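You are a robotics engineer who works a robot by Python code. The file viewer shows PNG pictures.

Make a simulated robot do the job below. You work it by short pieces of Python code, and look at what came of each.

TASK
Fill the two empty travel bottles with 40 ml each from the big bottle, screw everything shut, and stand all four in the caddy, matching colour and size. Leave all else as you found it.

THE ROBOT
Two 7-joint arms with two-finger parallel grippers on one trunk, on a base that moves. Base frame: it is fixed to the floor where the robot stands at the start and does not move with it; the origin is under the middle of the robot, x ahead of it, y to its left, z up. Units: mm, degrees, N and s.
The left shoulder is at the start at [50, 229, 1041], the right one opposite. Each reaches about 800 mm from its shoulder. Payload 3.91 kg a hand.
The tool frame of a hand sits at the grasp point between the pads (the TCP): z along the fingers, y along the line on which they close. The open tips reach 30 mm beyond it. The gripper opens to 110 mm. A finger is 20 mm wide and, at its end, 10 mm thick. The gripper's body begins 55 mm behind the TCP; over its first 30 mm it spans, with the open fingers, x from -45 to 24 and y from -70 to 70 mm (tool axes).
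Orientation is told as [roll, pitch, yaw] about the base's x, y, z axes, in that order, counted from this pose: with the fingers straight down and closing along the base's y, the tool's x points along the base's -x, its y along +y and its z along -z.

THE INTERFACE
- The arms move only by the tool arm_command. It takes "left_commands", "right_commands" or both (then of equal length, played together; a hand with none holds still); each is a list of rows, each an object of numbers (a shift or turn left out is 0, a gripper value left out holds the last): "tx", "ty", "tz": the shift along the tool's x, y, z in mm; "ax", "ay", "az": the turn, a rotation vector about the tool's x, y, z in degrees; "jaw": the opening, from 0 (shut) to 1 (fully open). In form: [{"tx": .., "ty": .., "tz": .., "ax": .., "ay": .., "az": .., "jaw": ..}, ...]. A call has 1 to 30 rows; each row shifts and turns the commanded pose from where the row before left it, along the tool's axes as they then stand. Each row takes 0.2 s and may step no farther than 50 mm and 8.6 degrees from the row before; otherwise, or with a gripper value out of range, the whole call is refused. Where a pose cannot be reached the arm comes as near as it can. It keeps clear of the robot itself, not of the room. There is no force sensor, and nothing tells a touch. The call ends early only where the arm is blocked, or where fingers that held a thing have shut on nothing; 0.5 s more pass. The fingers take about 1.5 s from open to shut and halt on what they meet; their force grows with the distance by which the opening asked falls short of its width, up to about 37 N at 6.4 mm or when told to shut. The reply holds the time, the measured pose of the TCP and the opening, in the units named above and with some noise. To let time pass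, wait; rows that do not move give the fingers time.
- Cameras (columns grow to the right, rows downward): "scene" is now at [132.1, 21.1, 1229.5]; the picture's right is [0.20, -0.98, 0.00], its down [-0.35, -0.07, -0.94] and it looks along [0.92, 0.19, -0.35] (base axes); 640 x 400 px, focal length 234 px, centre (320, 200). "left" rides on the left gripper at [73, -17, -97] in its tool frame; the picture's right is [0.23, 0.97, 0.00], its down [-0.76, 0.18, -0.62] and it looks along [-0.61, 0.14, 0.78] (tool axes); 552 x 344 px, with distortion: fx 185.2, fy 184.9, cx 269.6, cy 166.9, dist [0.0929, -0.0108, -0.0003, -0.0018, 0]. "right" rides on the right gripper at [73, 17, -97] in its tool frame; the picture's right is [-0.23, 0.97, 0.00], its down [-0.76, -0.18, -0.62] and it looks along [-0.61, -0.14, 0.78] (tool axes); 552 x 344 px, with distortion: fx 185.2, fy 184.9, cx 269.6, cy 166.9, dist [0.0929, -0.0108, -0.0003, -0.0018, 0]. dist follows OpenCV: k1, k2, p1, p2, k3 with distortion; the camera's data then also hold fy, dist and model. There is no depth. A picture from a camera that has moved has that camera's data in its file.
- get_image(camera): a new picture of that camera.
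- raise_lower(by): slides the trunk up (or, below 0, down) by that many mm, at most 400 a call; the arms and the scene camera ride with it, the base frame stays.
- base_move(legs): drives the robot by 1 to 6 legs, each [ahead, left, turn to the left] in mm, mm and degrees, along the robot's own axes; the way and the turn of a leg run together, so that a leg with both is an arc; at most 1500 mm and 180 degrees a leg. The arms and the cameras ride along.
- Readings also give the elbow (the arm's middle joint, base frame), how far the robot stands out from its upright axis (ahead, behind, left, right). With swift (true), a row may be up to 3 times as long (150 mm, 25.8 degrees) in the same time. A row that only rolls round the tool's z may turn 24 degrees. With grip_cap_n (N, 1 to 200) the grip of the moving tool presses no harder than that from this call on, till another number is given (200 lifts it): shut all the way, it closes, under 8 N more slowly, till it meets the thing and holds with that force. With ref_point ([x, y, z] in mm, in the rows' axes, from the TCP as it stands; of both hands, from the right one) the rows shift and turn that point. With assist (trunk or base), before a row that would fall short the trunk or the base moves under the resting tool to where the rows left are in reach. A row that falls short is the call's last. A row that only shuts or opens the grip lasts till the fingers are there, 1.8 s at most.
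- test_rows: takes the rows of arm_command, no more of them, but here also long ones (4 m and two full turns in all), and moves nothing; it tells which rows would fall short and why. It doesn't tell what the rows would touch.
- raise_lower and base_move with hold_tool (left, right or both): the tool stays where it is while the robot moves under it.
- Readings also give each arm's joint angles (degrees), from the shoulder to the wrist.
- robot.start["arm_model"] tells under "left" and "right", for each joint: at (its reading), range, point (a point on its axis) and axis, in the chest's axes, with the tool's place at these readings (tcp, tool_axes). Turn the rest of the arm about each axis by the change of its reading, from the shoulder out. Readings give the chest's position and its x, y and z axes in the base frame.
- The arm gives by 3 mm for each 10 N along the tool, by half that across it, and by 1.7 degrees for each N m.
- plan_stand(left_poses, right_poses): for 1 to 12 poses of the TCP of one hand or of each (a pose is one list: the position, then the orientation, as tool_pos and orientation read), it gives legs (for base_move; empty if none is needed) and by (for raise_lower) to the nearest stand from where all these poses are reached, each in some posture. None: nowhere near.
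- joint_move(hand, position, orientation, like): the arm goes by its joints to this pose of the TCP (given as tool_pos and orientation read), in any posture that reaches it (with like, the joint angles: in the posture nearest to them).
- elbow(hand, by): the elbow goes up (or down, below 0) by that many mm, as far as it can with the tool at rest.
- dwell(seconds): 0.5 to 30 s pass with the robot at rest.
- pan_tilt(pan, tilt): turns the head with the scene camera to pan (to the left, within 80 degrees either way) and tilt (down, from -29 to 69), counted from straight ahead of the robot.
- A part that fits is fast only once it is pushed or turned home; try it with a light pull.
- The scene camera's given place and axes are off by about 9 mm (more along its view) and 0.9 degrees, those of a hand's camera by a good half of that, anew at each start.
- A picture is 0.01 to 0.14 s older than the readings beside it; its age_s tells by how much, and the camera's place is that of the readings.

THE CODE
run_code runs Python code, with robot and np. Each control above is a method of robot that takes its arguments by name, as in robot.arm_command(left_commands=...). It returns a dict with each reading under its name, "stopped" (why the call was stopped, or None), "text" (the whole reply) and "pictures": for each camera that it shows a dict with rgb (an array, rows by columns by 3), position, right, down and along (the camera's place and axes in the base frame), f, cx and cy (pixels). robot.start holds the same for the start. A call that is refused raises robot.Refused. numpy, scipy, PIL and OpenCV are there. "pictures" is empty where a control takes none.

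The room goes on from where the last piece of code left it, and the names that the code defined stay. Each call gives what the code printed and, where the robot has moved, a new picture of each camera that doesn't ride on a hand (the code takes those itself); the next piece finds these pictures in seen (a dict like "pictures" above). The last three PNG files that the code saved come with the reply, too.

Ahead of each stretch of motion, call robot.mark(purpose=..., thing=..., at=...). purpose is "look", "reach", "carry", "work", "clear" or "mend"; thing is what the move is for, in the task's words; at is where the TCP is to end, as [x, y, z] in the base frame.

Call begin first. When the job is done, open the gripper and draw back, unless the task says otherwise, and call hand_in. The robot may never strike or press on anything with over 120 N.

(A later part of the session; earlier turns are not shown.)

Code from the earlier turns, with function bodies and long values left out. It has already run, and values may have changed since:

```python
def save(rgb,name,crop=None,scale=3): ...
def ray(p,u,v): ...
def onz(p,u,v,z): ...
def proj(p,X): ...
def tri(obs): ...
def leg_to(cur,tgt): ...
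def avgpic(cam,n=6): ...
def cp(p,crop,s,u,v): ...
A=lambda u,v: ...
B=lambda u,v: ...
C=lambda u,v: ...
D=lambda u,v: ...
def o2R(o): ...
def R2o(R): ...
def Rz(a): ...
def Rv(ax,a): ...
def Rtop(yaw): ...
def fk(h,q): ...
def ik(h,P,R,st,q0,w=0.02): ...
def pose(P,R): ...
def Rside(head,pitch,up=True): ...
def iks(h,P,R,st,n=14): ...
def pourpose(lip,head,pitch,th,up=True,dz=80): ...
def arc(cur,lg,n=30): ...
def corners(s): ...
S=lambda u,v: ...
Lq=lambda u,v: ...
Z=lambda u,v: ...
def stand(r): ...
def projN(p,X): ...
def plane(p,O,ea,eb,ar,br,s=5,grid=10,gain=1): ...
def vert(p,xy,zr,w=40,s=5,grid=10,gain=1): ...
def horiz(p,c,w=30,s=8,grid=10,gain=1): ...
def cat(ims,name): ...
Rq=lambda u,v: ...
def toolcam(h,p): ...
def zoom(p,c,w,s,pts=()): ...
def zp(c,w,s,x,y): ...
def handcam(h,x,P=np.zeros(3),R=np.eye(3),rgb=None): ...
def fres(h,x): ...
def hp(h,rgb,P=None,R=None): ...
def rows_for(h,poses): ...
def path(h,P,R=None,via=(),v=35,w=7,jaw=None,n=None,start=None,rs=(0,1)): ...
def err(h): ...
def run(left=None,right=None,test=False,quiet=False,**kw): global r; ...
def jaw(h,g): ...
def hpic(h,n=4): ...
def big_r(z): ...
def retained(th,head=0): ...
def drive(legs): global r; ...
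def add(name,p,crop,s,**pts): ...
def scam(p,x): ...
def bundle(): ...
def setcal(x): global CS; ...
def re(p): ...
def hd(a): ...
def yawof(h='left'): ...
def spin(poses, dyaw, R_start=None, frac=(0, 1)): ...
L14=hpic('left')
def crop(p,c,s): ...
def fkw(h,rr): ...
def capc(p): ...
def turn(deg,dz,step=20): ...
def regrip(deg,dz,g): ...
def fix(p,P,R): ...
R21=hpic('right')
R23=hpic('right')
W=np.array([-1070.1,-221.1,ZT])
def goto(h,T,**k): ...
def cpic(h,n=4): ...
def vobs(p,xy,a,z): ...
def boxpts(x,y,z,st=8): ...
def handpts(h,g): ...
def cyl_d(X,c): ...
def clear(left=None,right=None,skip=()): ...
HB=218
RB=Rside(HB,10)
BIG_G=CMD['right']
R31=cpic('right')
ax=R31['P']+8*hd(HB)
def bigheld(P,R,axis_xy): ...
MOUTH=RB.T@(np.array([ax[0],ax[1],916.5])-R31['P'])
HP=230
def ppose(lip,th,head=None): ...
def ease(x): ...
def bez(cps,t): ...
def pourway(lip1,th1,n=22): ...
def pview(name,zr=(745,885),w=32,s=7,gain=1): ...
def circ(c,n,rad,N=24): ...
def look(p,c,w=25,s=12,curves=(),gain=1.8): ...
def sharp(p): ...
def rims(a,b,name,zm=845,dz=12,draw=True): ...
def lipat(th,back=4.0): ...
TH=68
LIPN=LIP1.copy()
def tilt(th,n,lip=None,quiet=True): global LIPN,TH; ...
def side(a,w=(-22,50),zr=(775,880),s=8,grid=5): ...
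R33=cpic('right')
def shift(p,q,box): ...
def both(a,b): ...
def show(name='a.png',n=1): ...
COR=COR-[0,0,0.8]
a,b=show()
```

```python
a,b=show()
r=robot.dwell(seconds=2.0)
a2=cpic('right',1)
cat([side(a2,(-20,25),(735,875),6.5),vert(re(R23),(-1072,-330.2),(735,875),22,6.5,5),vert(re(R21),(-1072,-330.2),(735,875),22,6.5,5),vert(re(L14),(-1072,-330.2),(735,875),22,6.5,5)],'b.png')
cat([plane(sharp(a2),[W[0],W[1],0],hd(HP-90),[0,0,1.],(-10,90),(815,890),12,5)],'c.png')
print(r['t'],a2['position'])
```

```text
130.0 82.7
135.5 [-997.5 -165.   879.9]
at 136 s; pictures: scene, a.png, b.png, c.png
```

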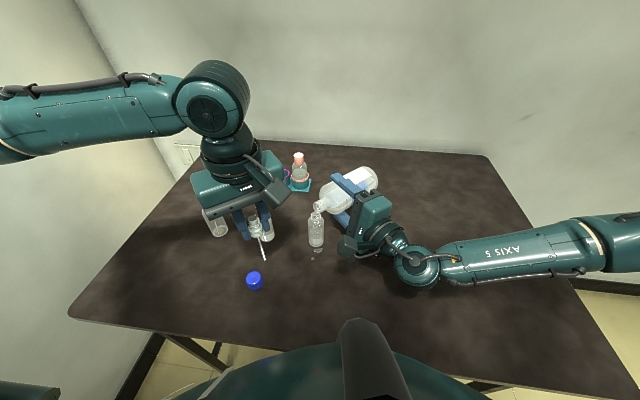

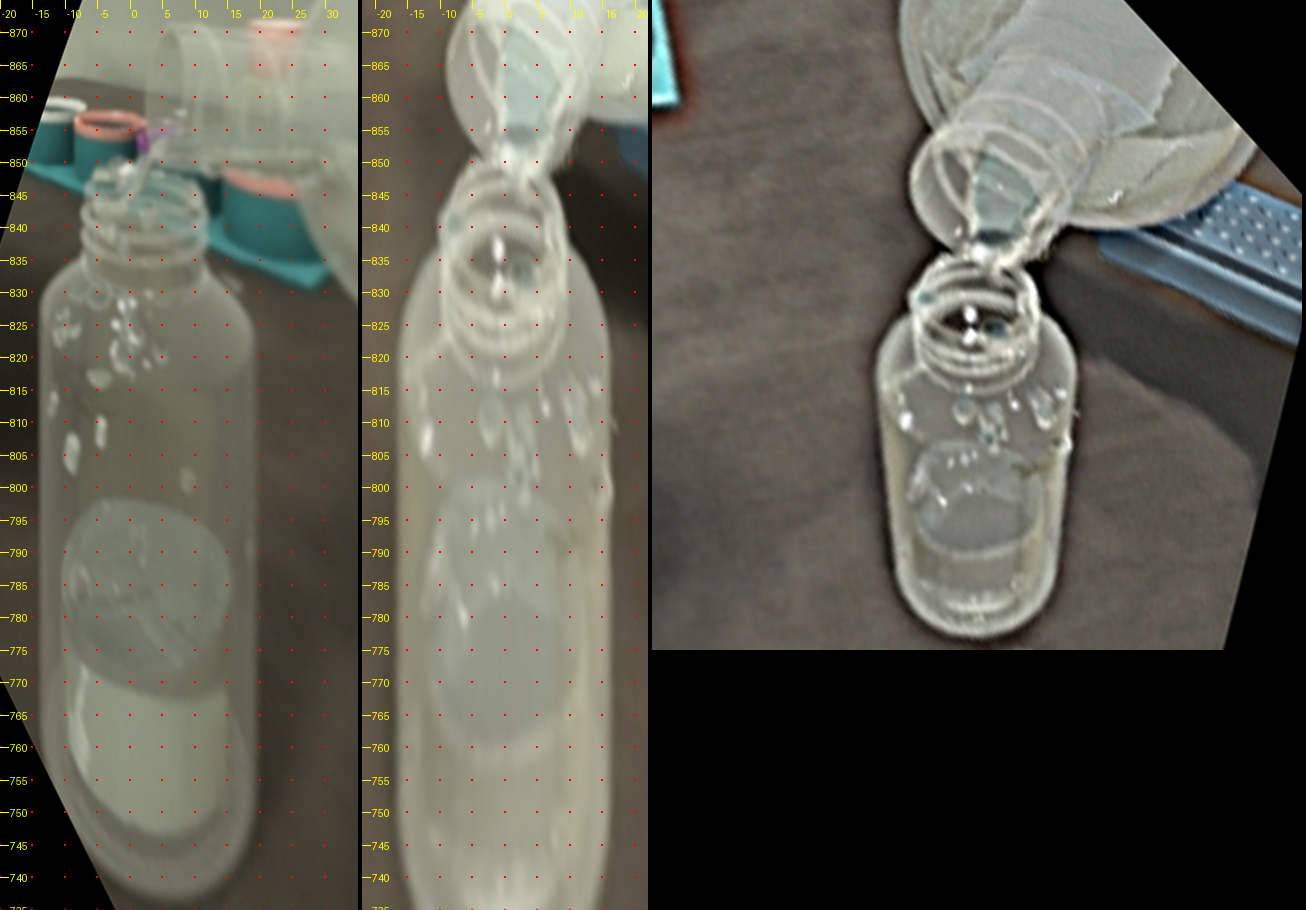

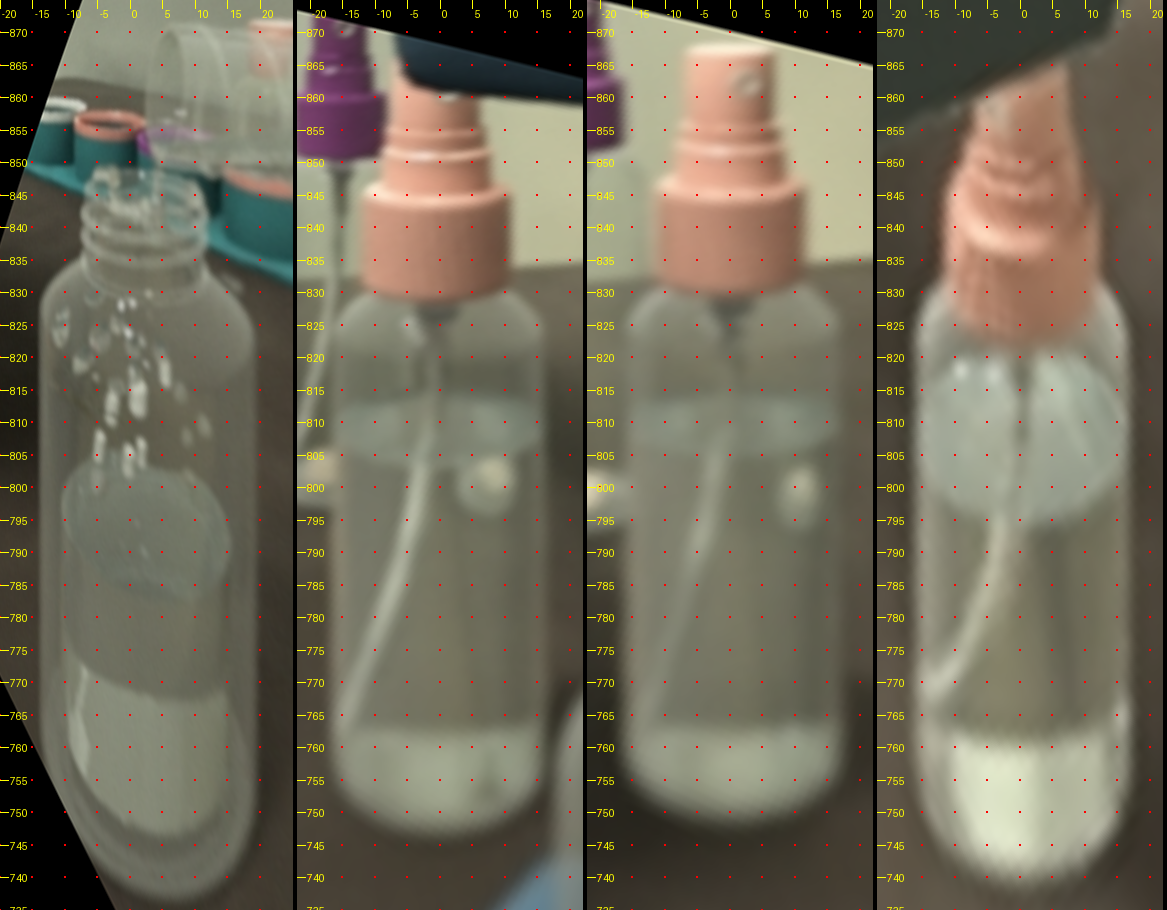

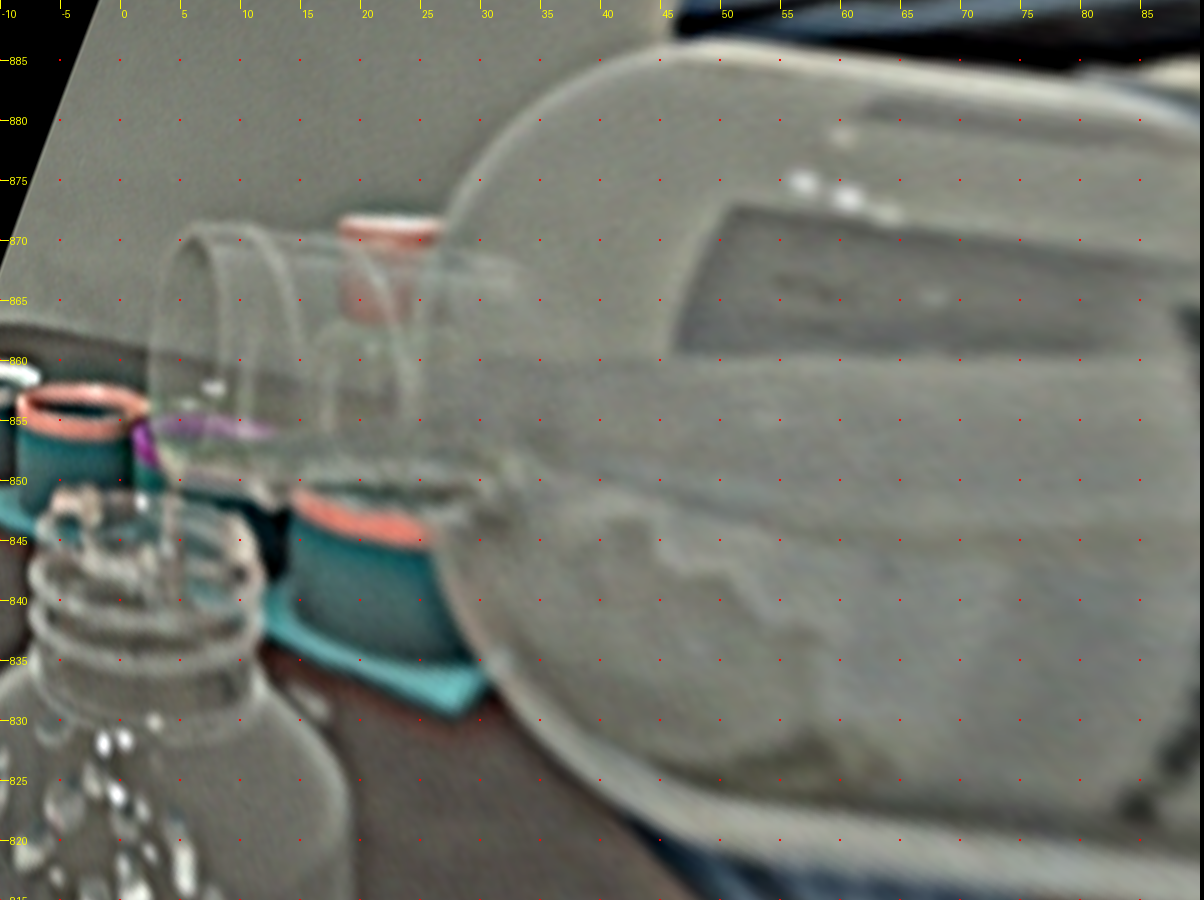

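```python
a,b=show('b.png')
COR=COR+1.2*hd(140)-0.5*hd(50)
tilt(82.75,1)
a,b=show()
save(b['rgb'],'c.png',(30,0,280,170),5)
```

```text
135.5 82.7
139.3 82.75
at 139 s; pictures: scene, b.png, a.png, c.png
```

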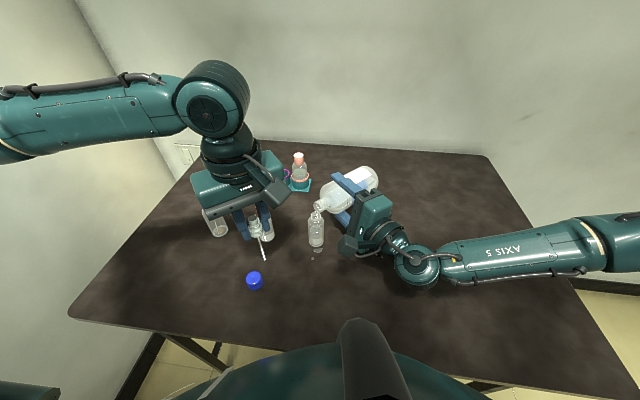

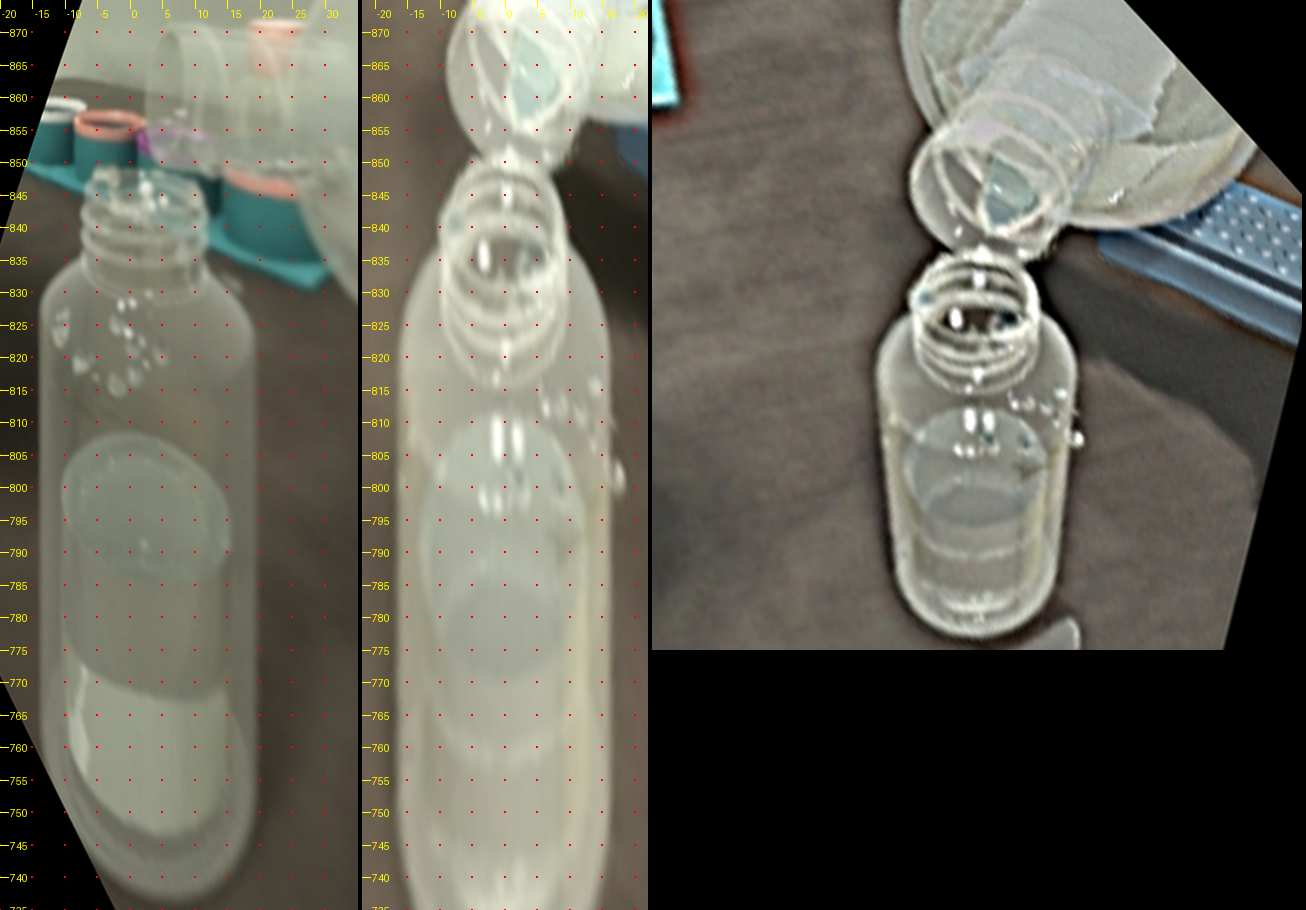

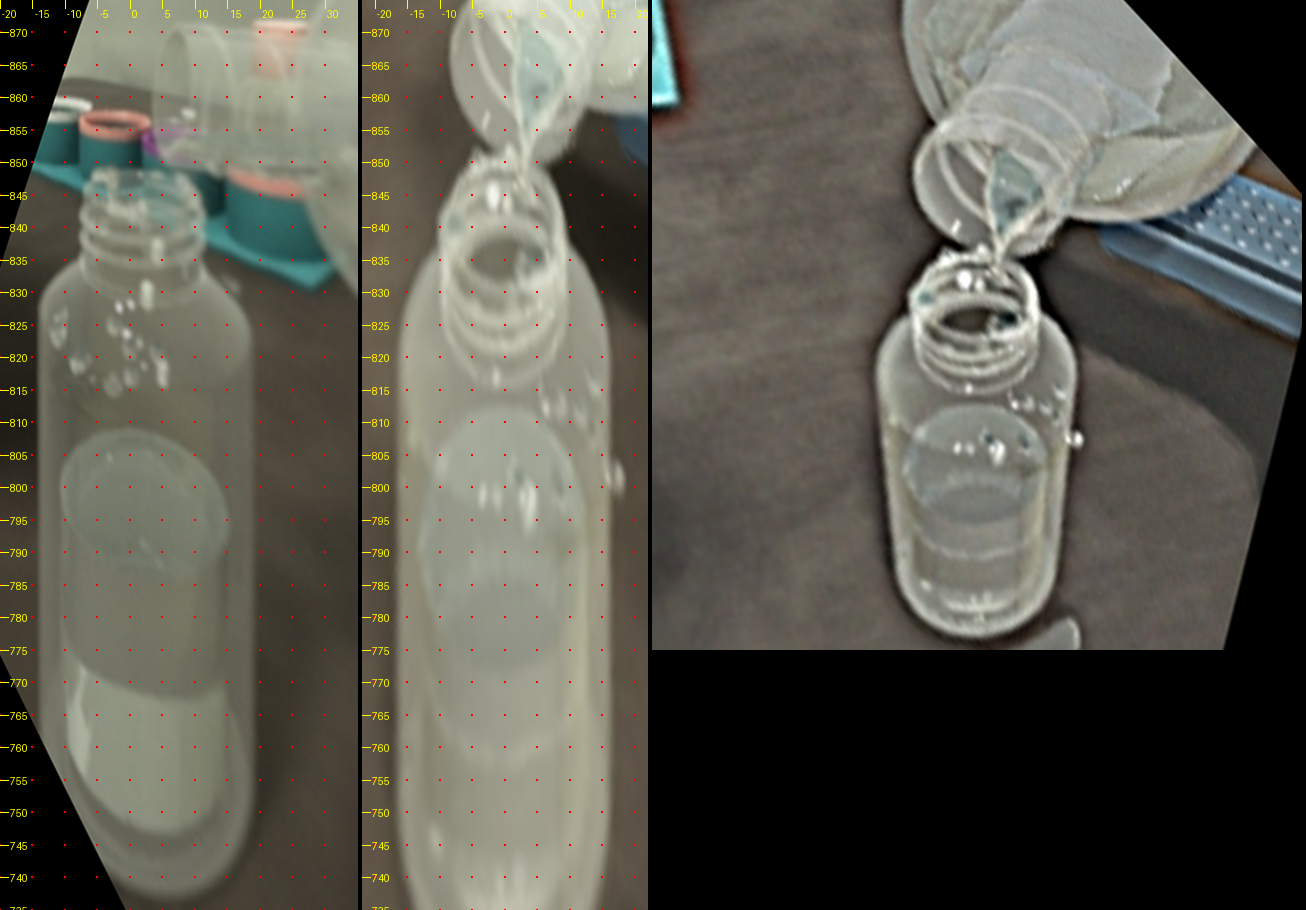

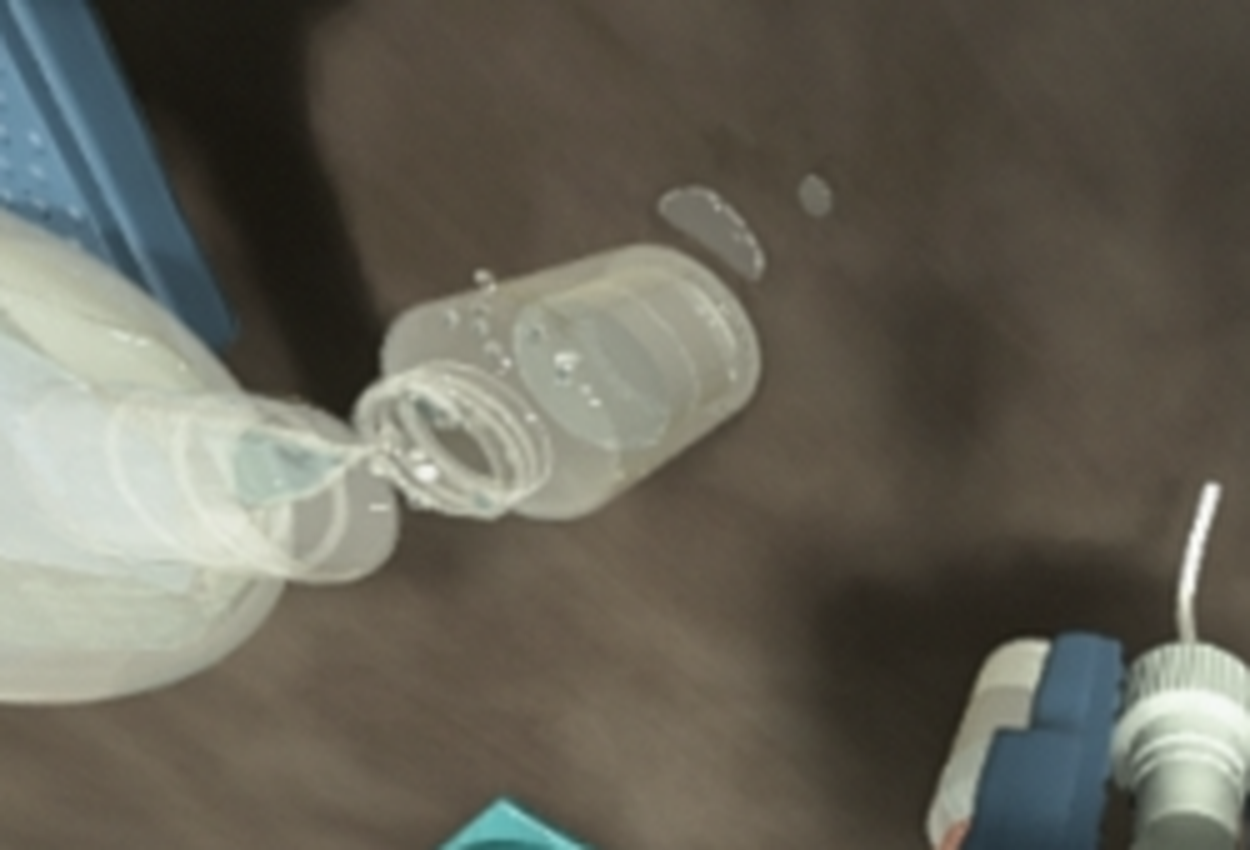

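```python
a=cpic('right',6);b=cpic('left',3);A8275=a
def bview(p,s=9):
    # plane fixed to the big bottle: origin mouth centre, right = toward its base, up = tool +y
    n=p['R']@(RB.T@[0,0,1.]);return plane(sharp(p),p['P']+p['R']@MOUTH,-n,p['R'][:,1],(20,95),(-45,36),s,5)
cat([bview(R33,8),bview(a,8)],'a.png')
cat([side(a,(-20,25),(735,875),6.5),vert(b,W[:2],(735,875),22,6.5,5),vert(sharp(R31),ax[:2],(790,930),42,6.5,5)],'b.png')
print(RB@(R31['R'].T@(R31['position']-R31['P'])-MOUTH)@np.c_[hd(HB),hd(HB-90),[0,0,1]])
```

```text
[-89.8  15.6  27.6]
at 142 s; pictures: a.png, b.png
```

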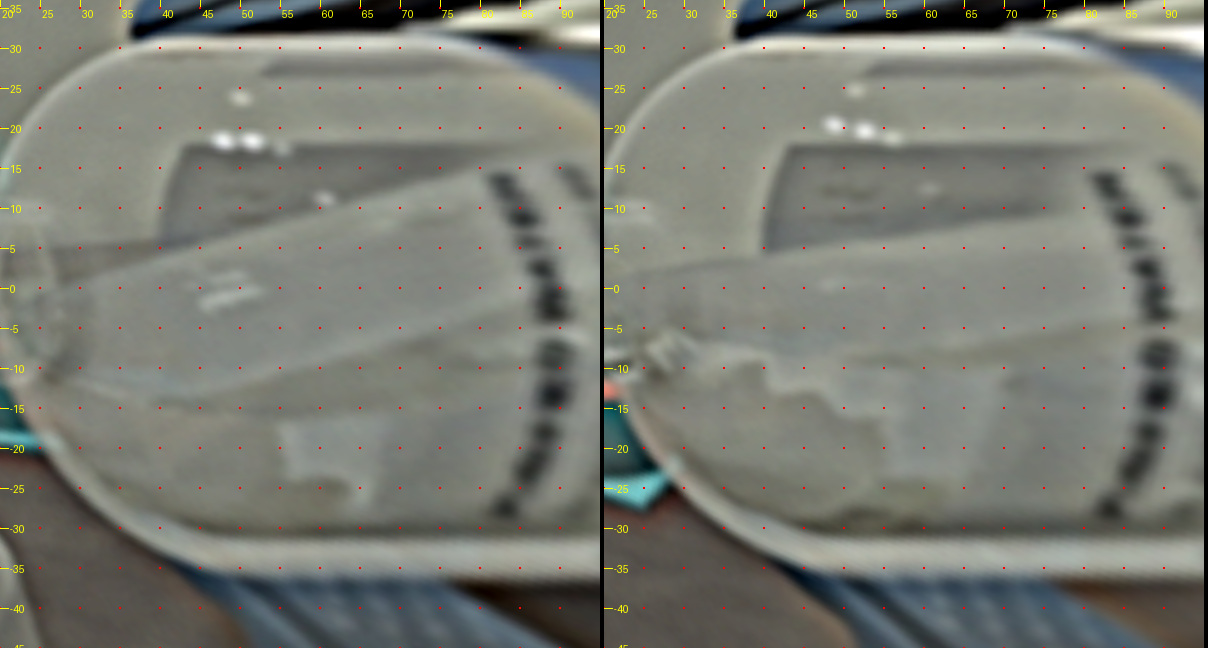

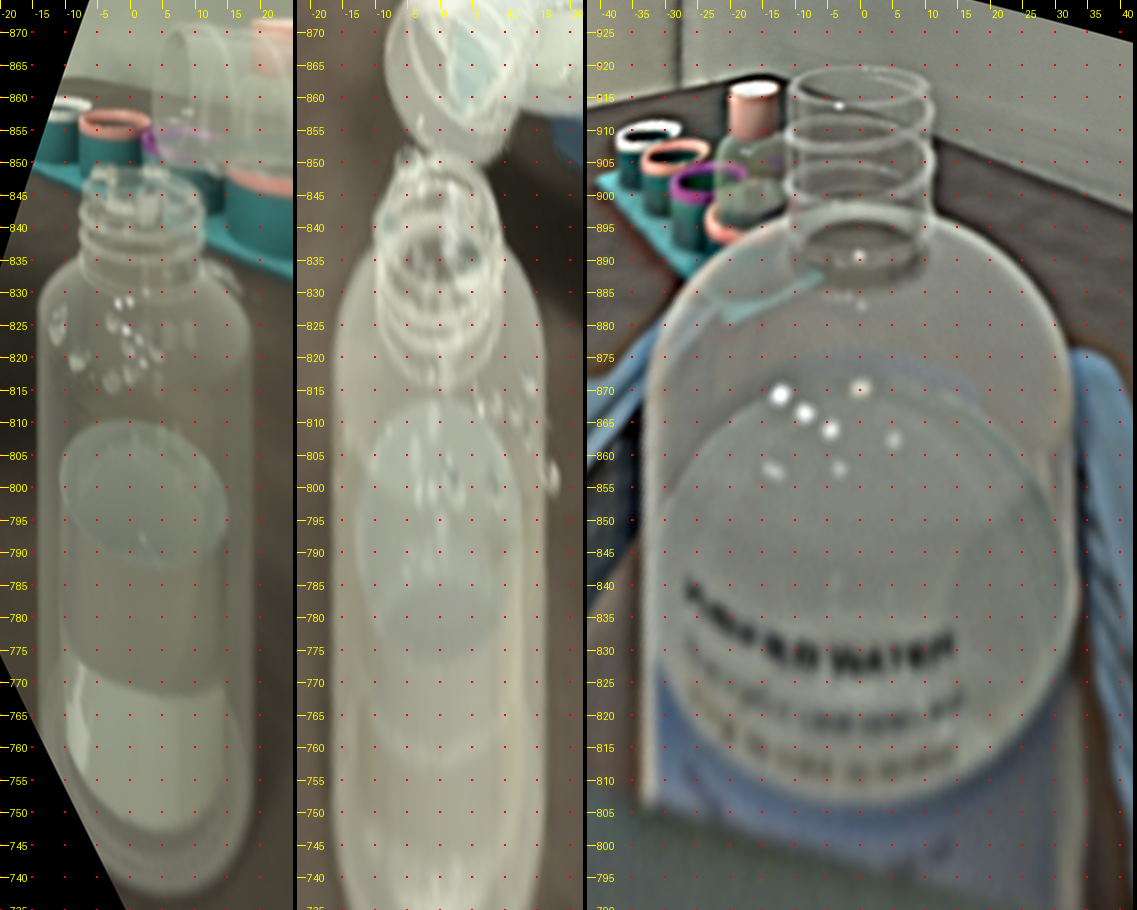

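```python
Cb=np.array([-27.6,15.6,-89.8])  # axial (toward base), up, depth
def hit(pt,rr,far):
    d=np.array([pt[0],pt[1],0])-Cb;A=d[1]**2+d[2]**2;B=2*(Cb[1]*d[1]+Cb[2]*d[2]);C=Cb[1]**2+Cb[2]**2-rr*rr
    t=(-B+(1 if far else -1)*np.sqrt(B*B-4*A*C))/2/A;return Cb+t*d
def lev(th,far,near,rr):
    t=np.radians(th);up=np.array([-np.cos(t),np.sin(t),0])
    return np.array([hit(p,rr,True)@up for p in far]),np.array([hit(p,rr,False)@up for p in near])
def vol(th,h,dl):
    z=np.arange(dl+1,162,.2);ro=np.interp(z,[0,3,8,14,116,122,128,133,137,139,162.5],[22,27,31,32,32,31,27.5,22.5,15,10.7,10.7]);rr=ro-dl
    t=np.radians(th)
    if th==0: return (np.pi*rr[z<162.5+h]**2).sum()*.2/1000
    c=np.clip((h+(162.5-z)*np.cos(t))/np.sin(t)/rr,-1,1);return (rr**2*(np.pi-np.arccos(c)+c*np.sqrt(1-c*c))).sum()*.2/1000
for rr in (28,28.7,29.5):
    A_=lev(73.5,[(45,6.3),(60,10.2),(75,14.2)],[(70,-6.5),(82,-2.3)],rr);B_=lev(82.75,[(45,5),(60,7),(77,9)],[(70,-6),(82,-4.3)],rr)
    U=lev(0,[(45.5,0)],[(109.5,0)],rr)
    print(rr,A_,B_,U)
    for dl in (0.5,2,3.5): print('   ',dl,round(vol(0,U[0][0],dl),1),round(vol(73.5,A_[0].mean(),dl),1),round(vol(82.75,B_[0].mean(),dl),1),'white',round(np.pi*(16.3-dl)**2*(44.5-dl-1)/1000,1))
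```

```text
28 (array([-15.9, -16.2, -16. ]), array([-10.9, -10.5])) (array([-6.8, -6.7, -6.8]), array([-4.3, -4.2])) (array([-68.]), array([-67.4]))
    0.5 285.3 283.2 243.8 white 33.7
    2 255.7 256.3 219.8 white 26.7
    3.5 228.1 230.6 197.0 white 20.6
28.7 (array([-16.1, -16.4, -16.2]), array([-10.5, -10.2])) (array([-7. , -6.8, -6.9]), array([-4. , -3.9])) (array([-68.5]), array([-66.3]))
    0.5 283.5 281.4 242.5 white 33.7
    2 254.0 254.6 218.5 white 26.7
    3.5 226.6 229.1 195.9 white 20.6
29.5 (array([-16.4, -16.7, -16.5]), array([-10.1,  -9.7])) (array([-7.2, -7. , -7.1]), array([-3.7, -3.6])) (array([-69.2]), array([-65.1]))
    0.5 281.6 279.3 240.9 white 33.7
    2 252.3 252.7 217.1 white 26.7
    3.5 225.1 227.3 194.5 white 20.6
at 142 s; pictures: none, as the robot has not moved
```

```python
COR=COR-0.5*hd(50)
tilt(83.1,4)
r=robot.dwell(seconds=1.5)
a,b=show()
```

```text
147.4 83.1
at 148 s; pictures: scene, a.png
```

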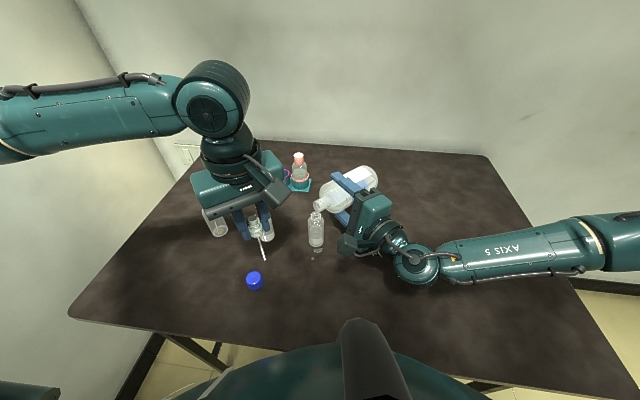

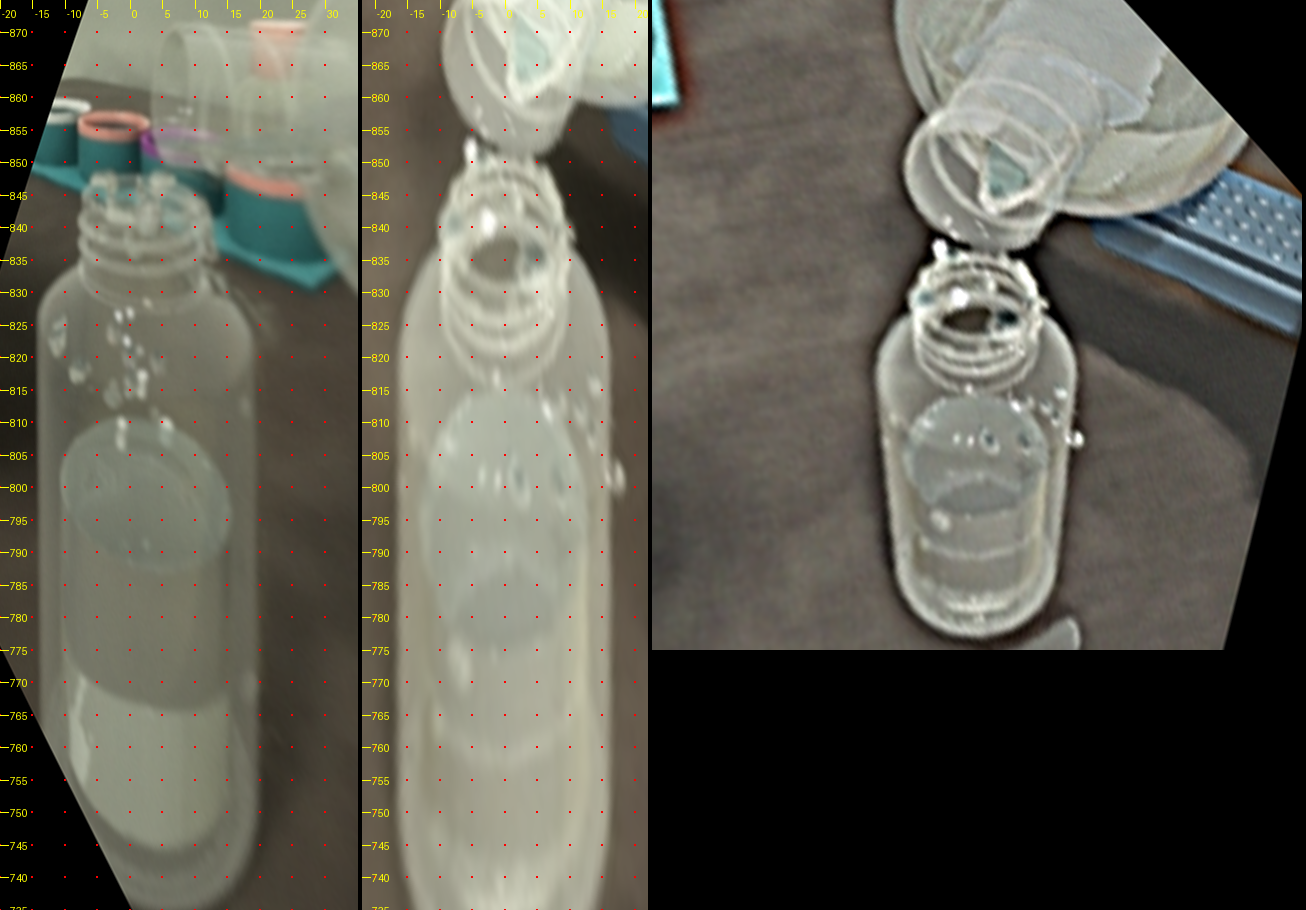

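```python
COR=COR+0.5*hd(50)-1.2*hd(140)-[0,0,0.6]
tilt(83.5,3)
a,b=show('b.png')
r=robot.dwell(seconds=1.0)
a,b=show()
```

```text
150.8 83.5
152.6 83.5
at 153 s; pictures: scene, b.png, a.png
```

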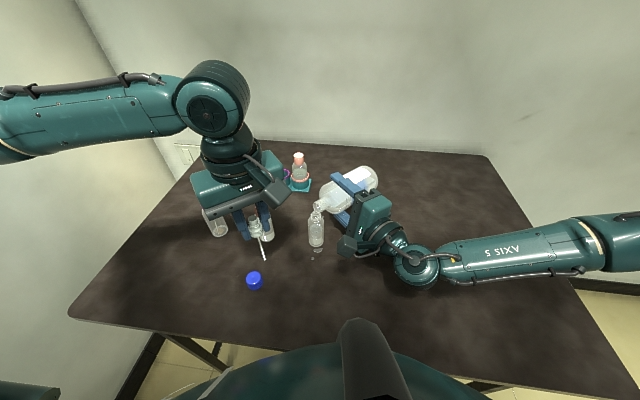

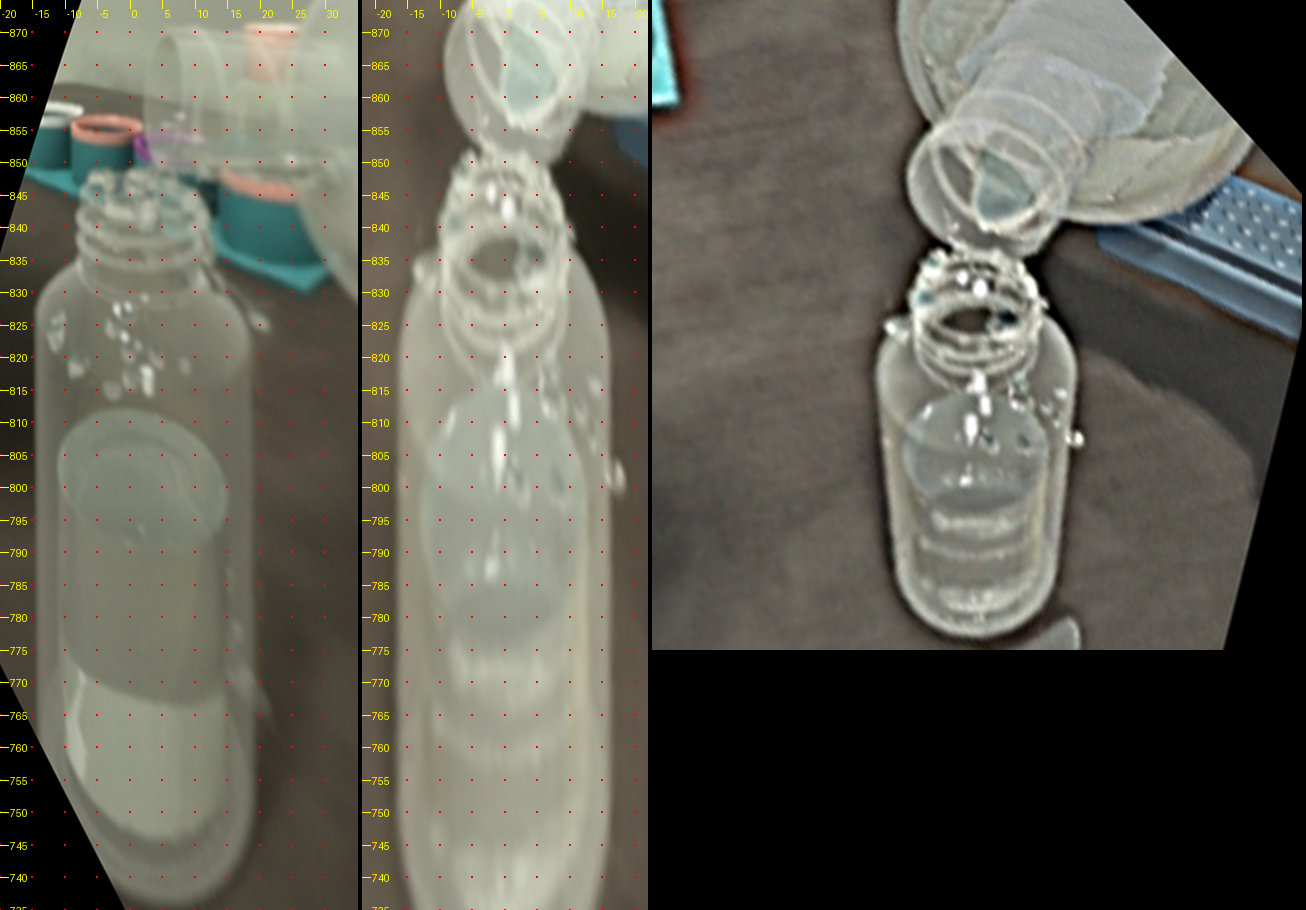

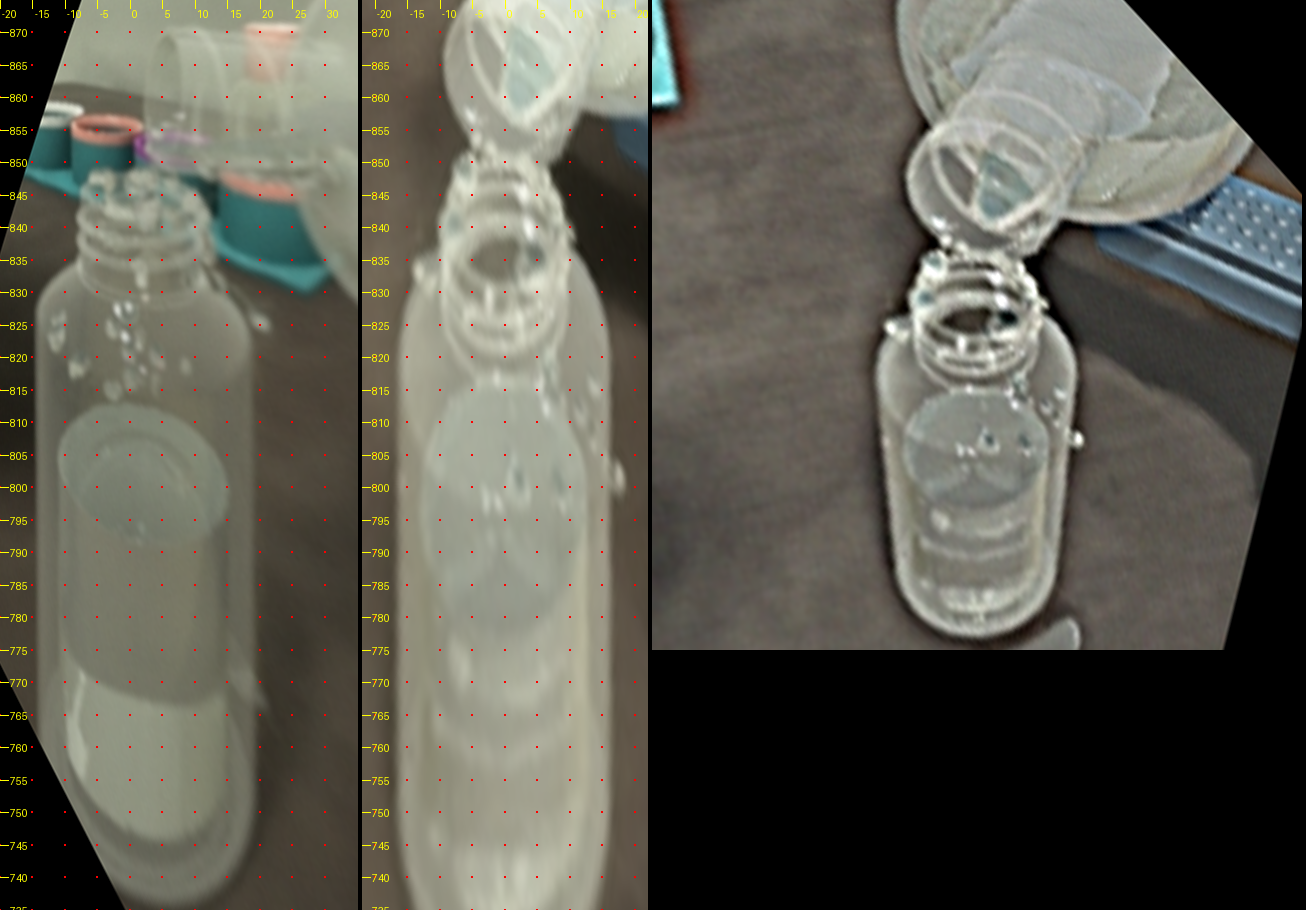

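```python
a,b=show('b.png')
tilt(83.8,2)
a,b=show()
```

```text
152.6 83.5
156.7 83.8
at 157 s; pictures: scene, b.png, a.png
```

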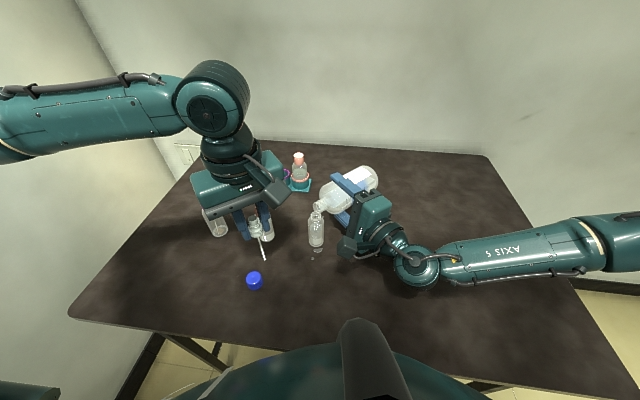

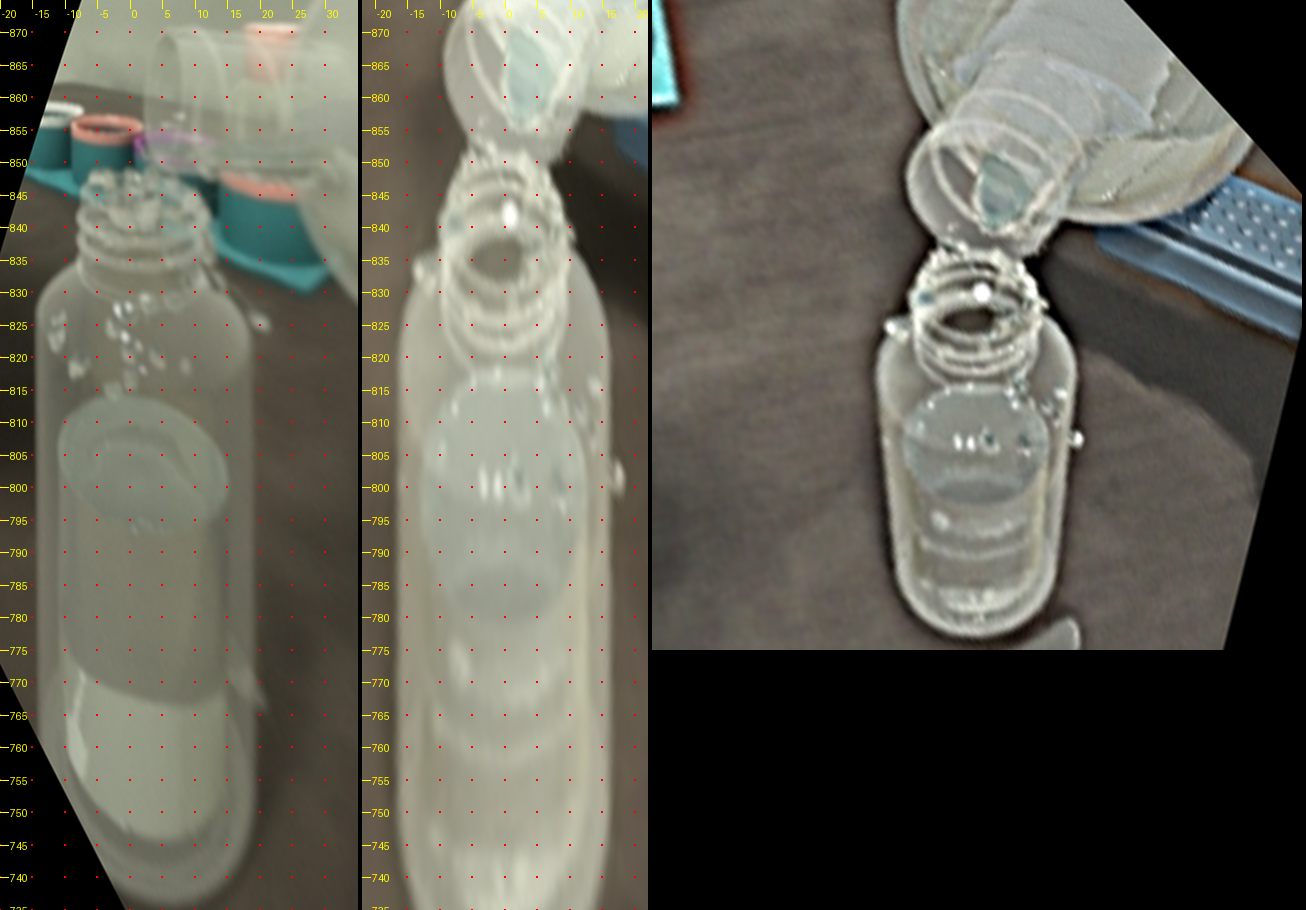

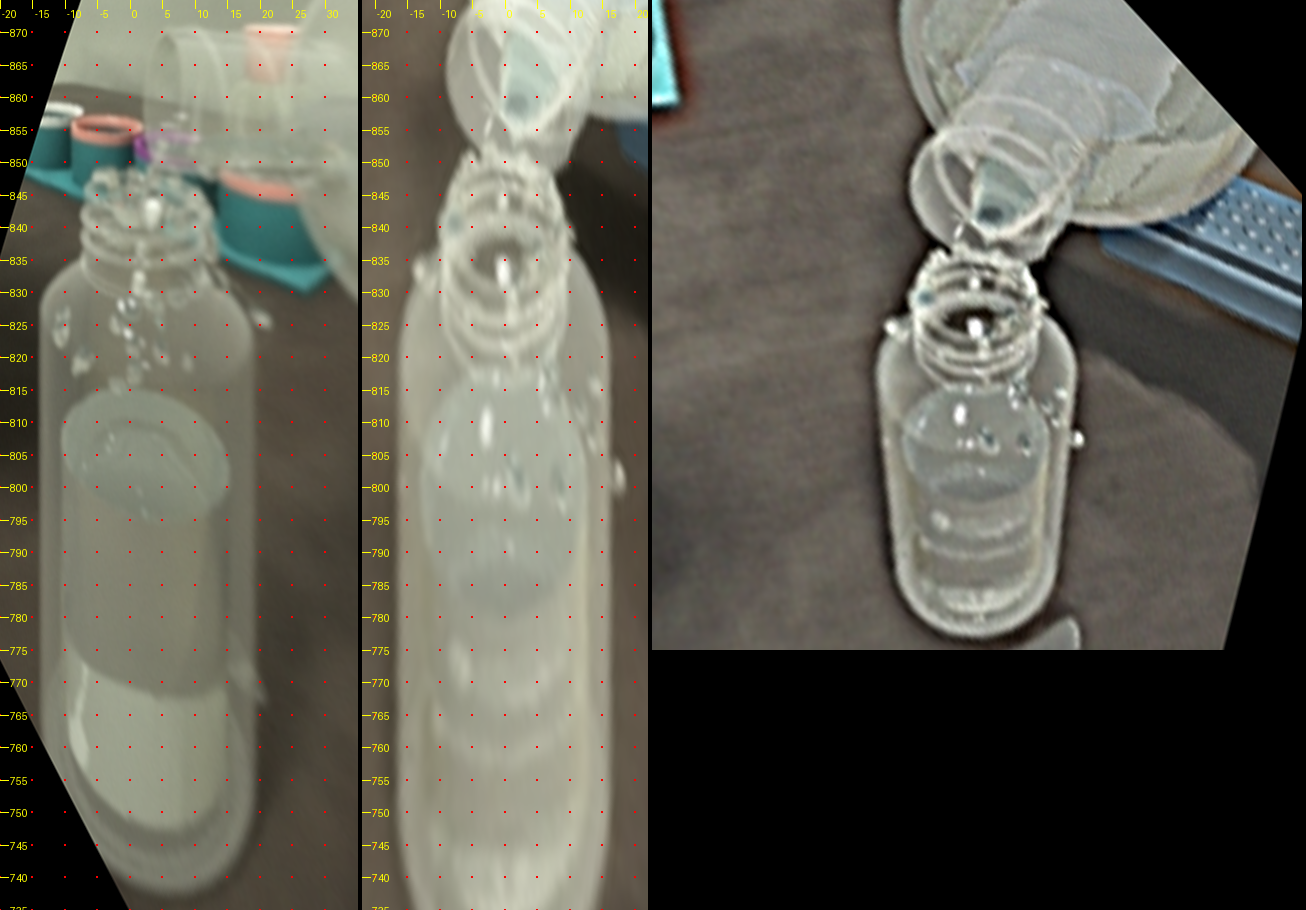

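```python
a,b=show()
```

```text
156.7 83.8
at 159 s; pictures: a.png
```

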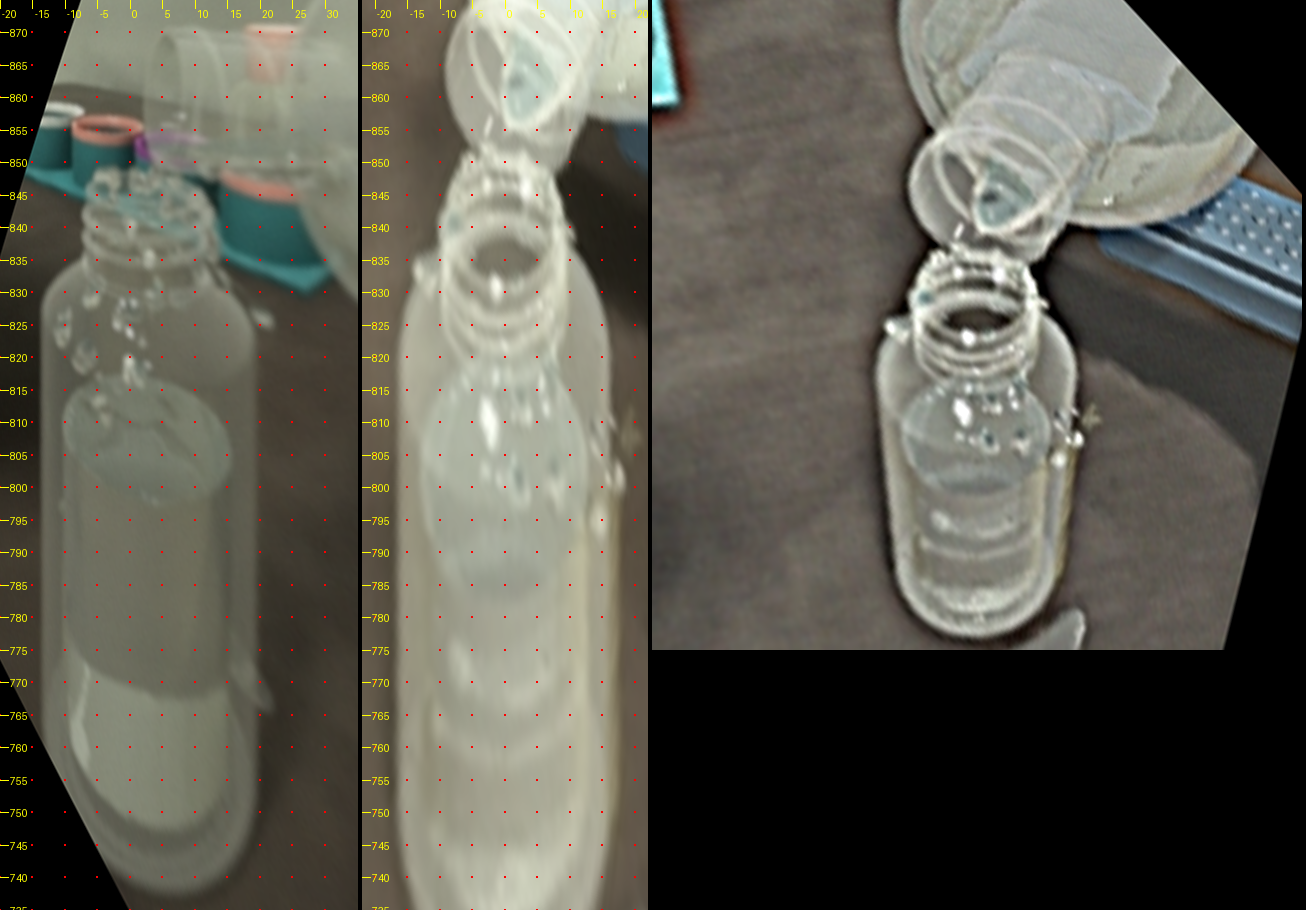

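```python
COR1=COR.copy()
lip1=LIPN+[0,0,2.5];lip2=LIPN+[0,0,10]
pr=[ppose(LIPN+(lip1-LIPN)*s,TH+(76-TH)*s) for s in (0.12,0.35,0.65,1)]+[ppose(lip1+(lip2-lip1)*s,76-8*s) for s in (0.35,0.7)]
pr+=pourway(lip2,68,18)[::-1]
pr[-1]=(BIG_G[0]+[0,0,-0.3],BIG_G[1],None)
robot.mark(purpose="carry",thing="big bottle",at=list(BIG_G[0]))
run(right=pr)
r=robot.dwell(seconds=0.5)
R34=cpic('right');L34=cpic('left');P34=avgpic('scene')
cat([vert(sharp(R31),ax[:2],(770,930),40,5.5,5),vert(sharp(R34),ax[:2],(770,930),40,5.5,5),vert(L34,W[:2],(735,875),22,6.5,5)],'a.png')
save(L34['rgb'],'b.png',(30,0,280,170),5)
save(P34['rgb'],'c.png',(280,150,420,280),7)
```

```text
t 164.7 right [-1144.6   -84.8   859.2] err [0.4 1.5 1.6] [-0.1  0.3  0. ] gap 63.9 q [64.0, 54.6, -91.3, 121.5, -24.2, -31.4, -84.9] elb [-878.1, 300.7, 954.2] cz 1043.1
at 165 s; pictures: scene, a.png, b.png, c.png
```

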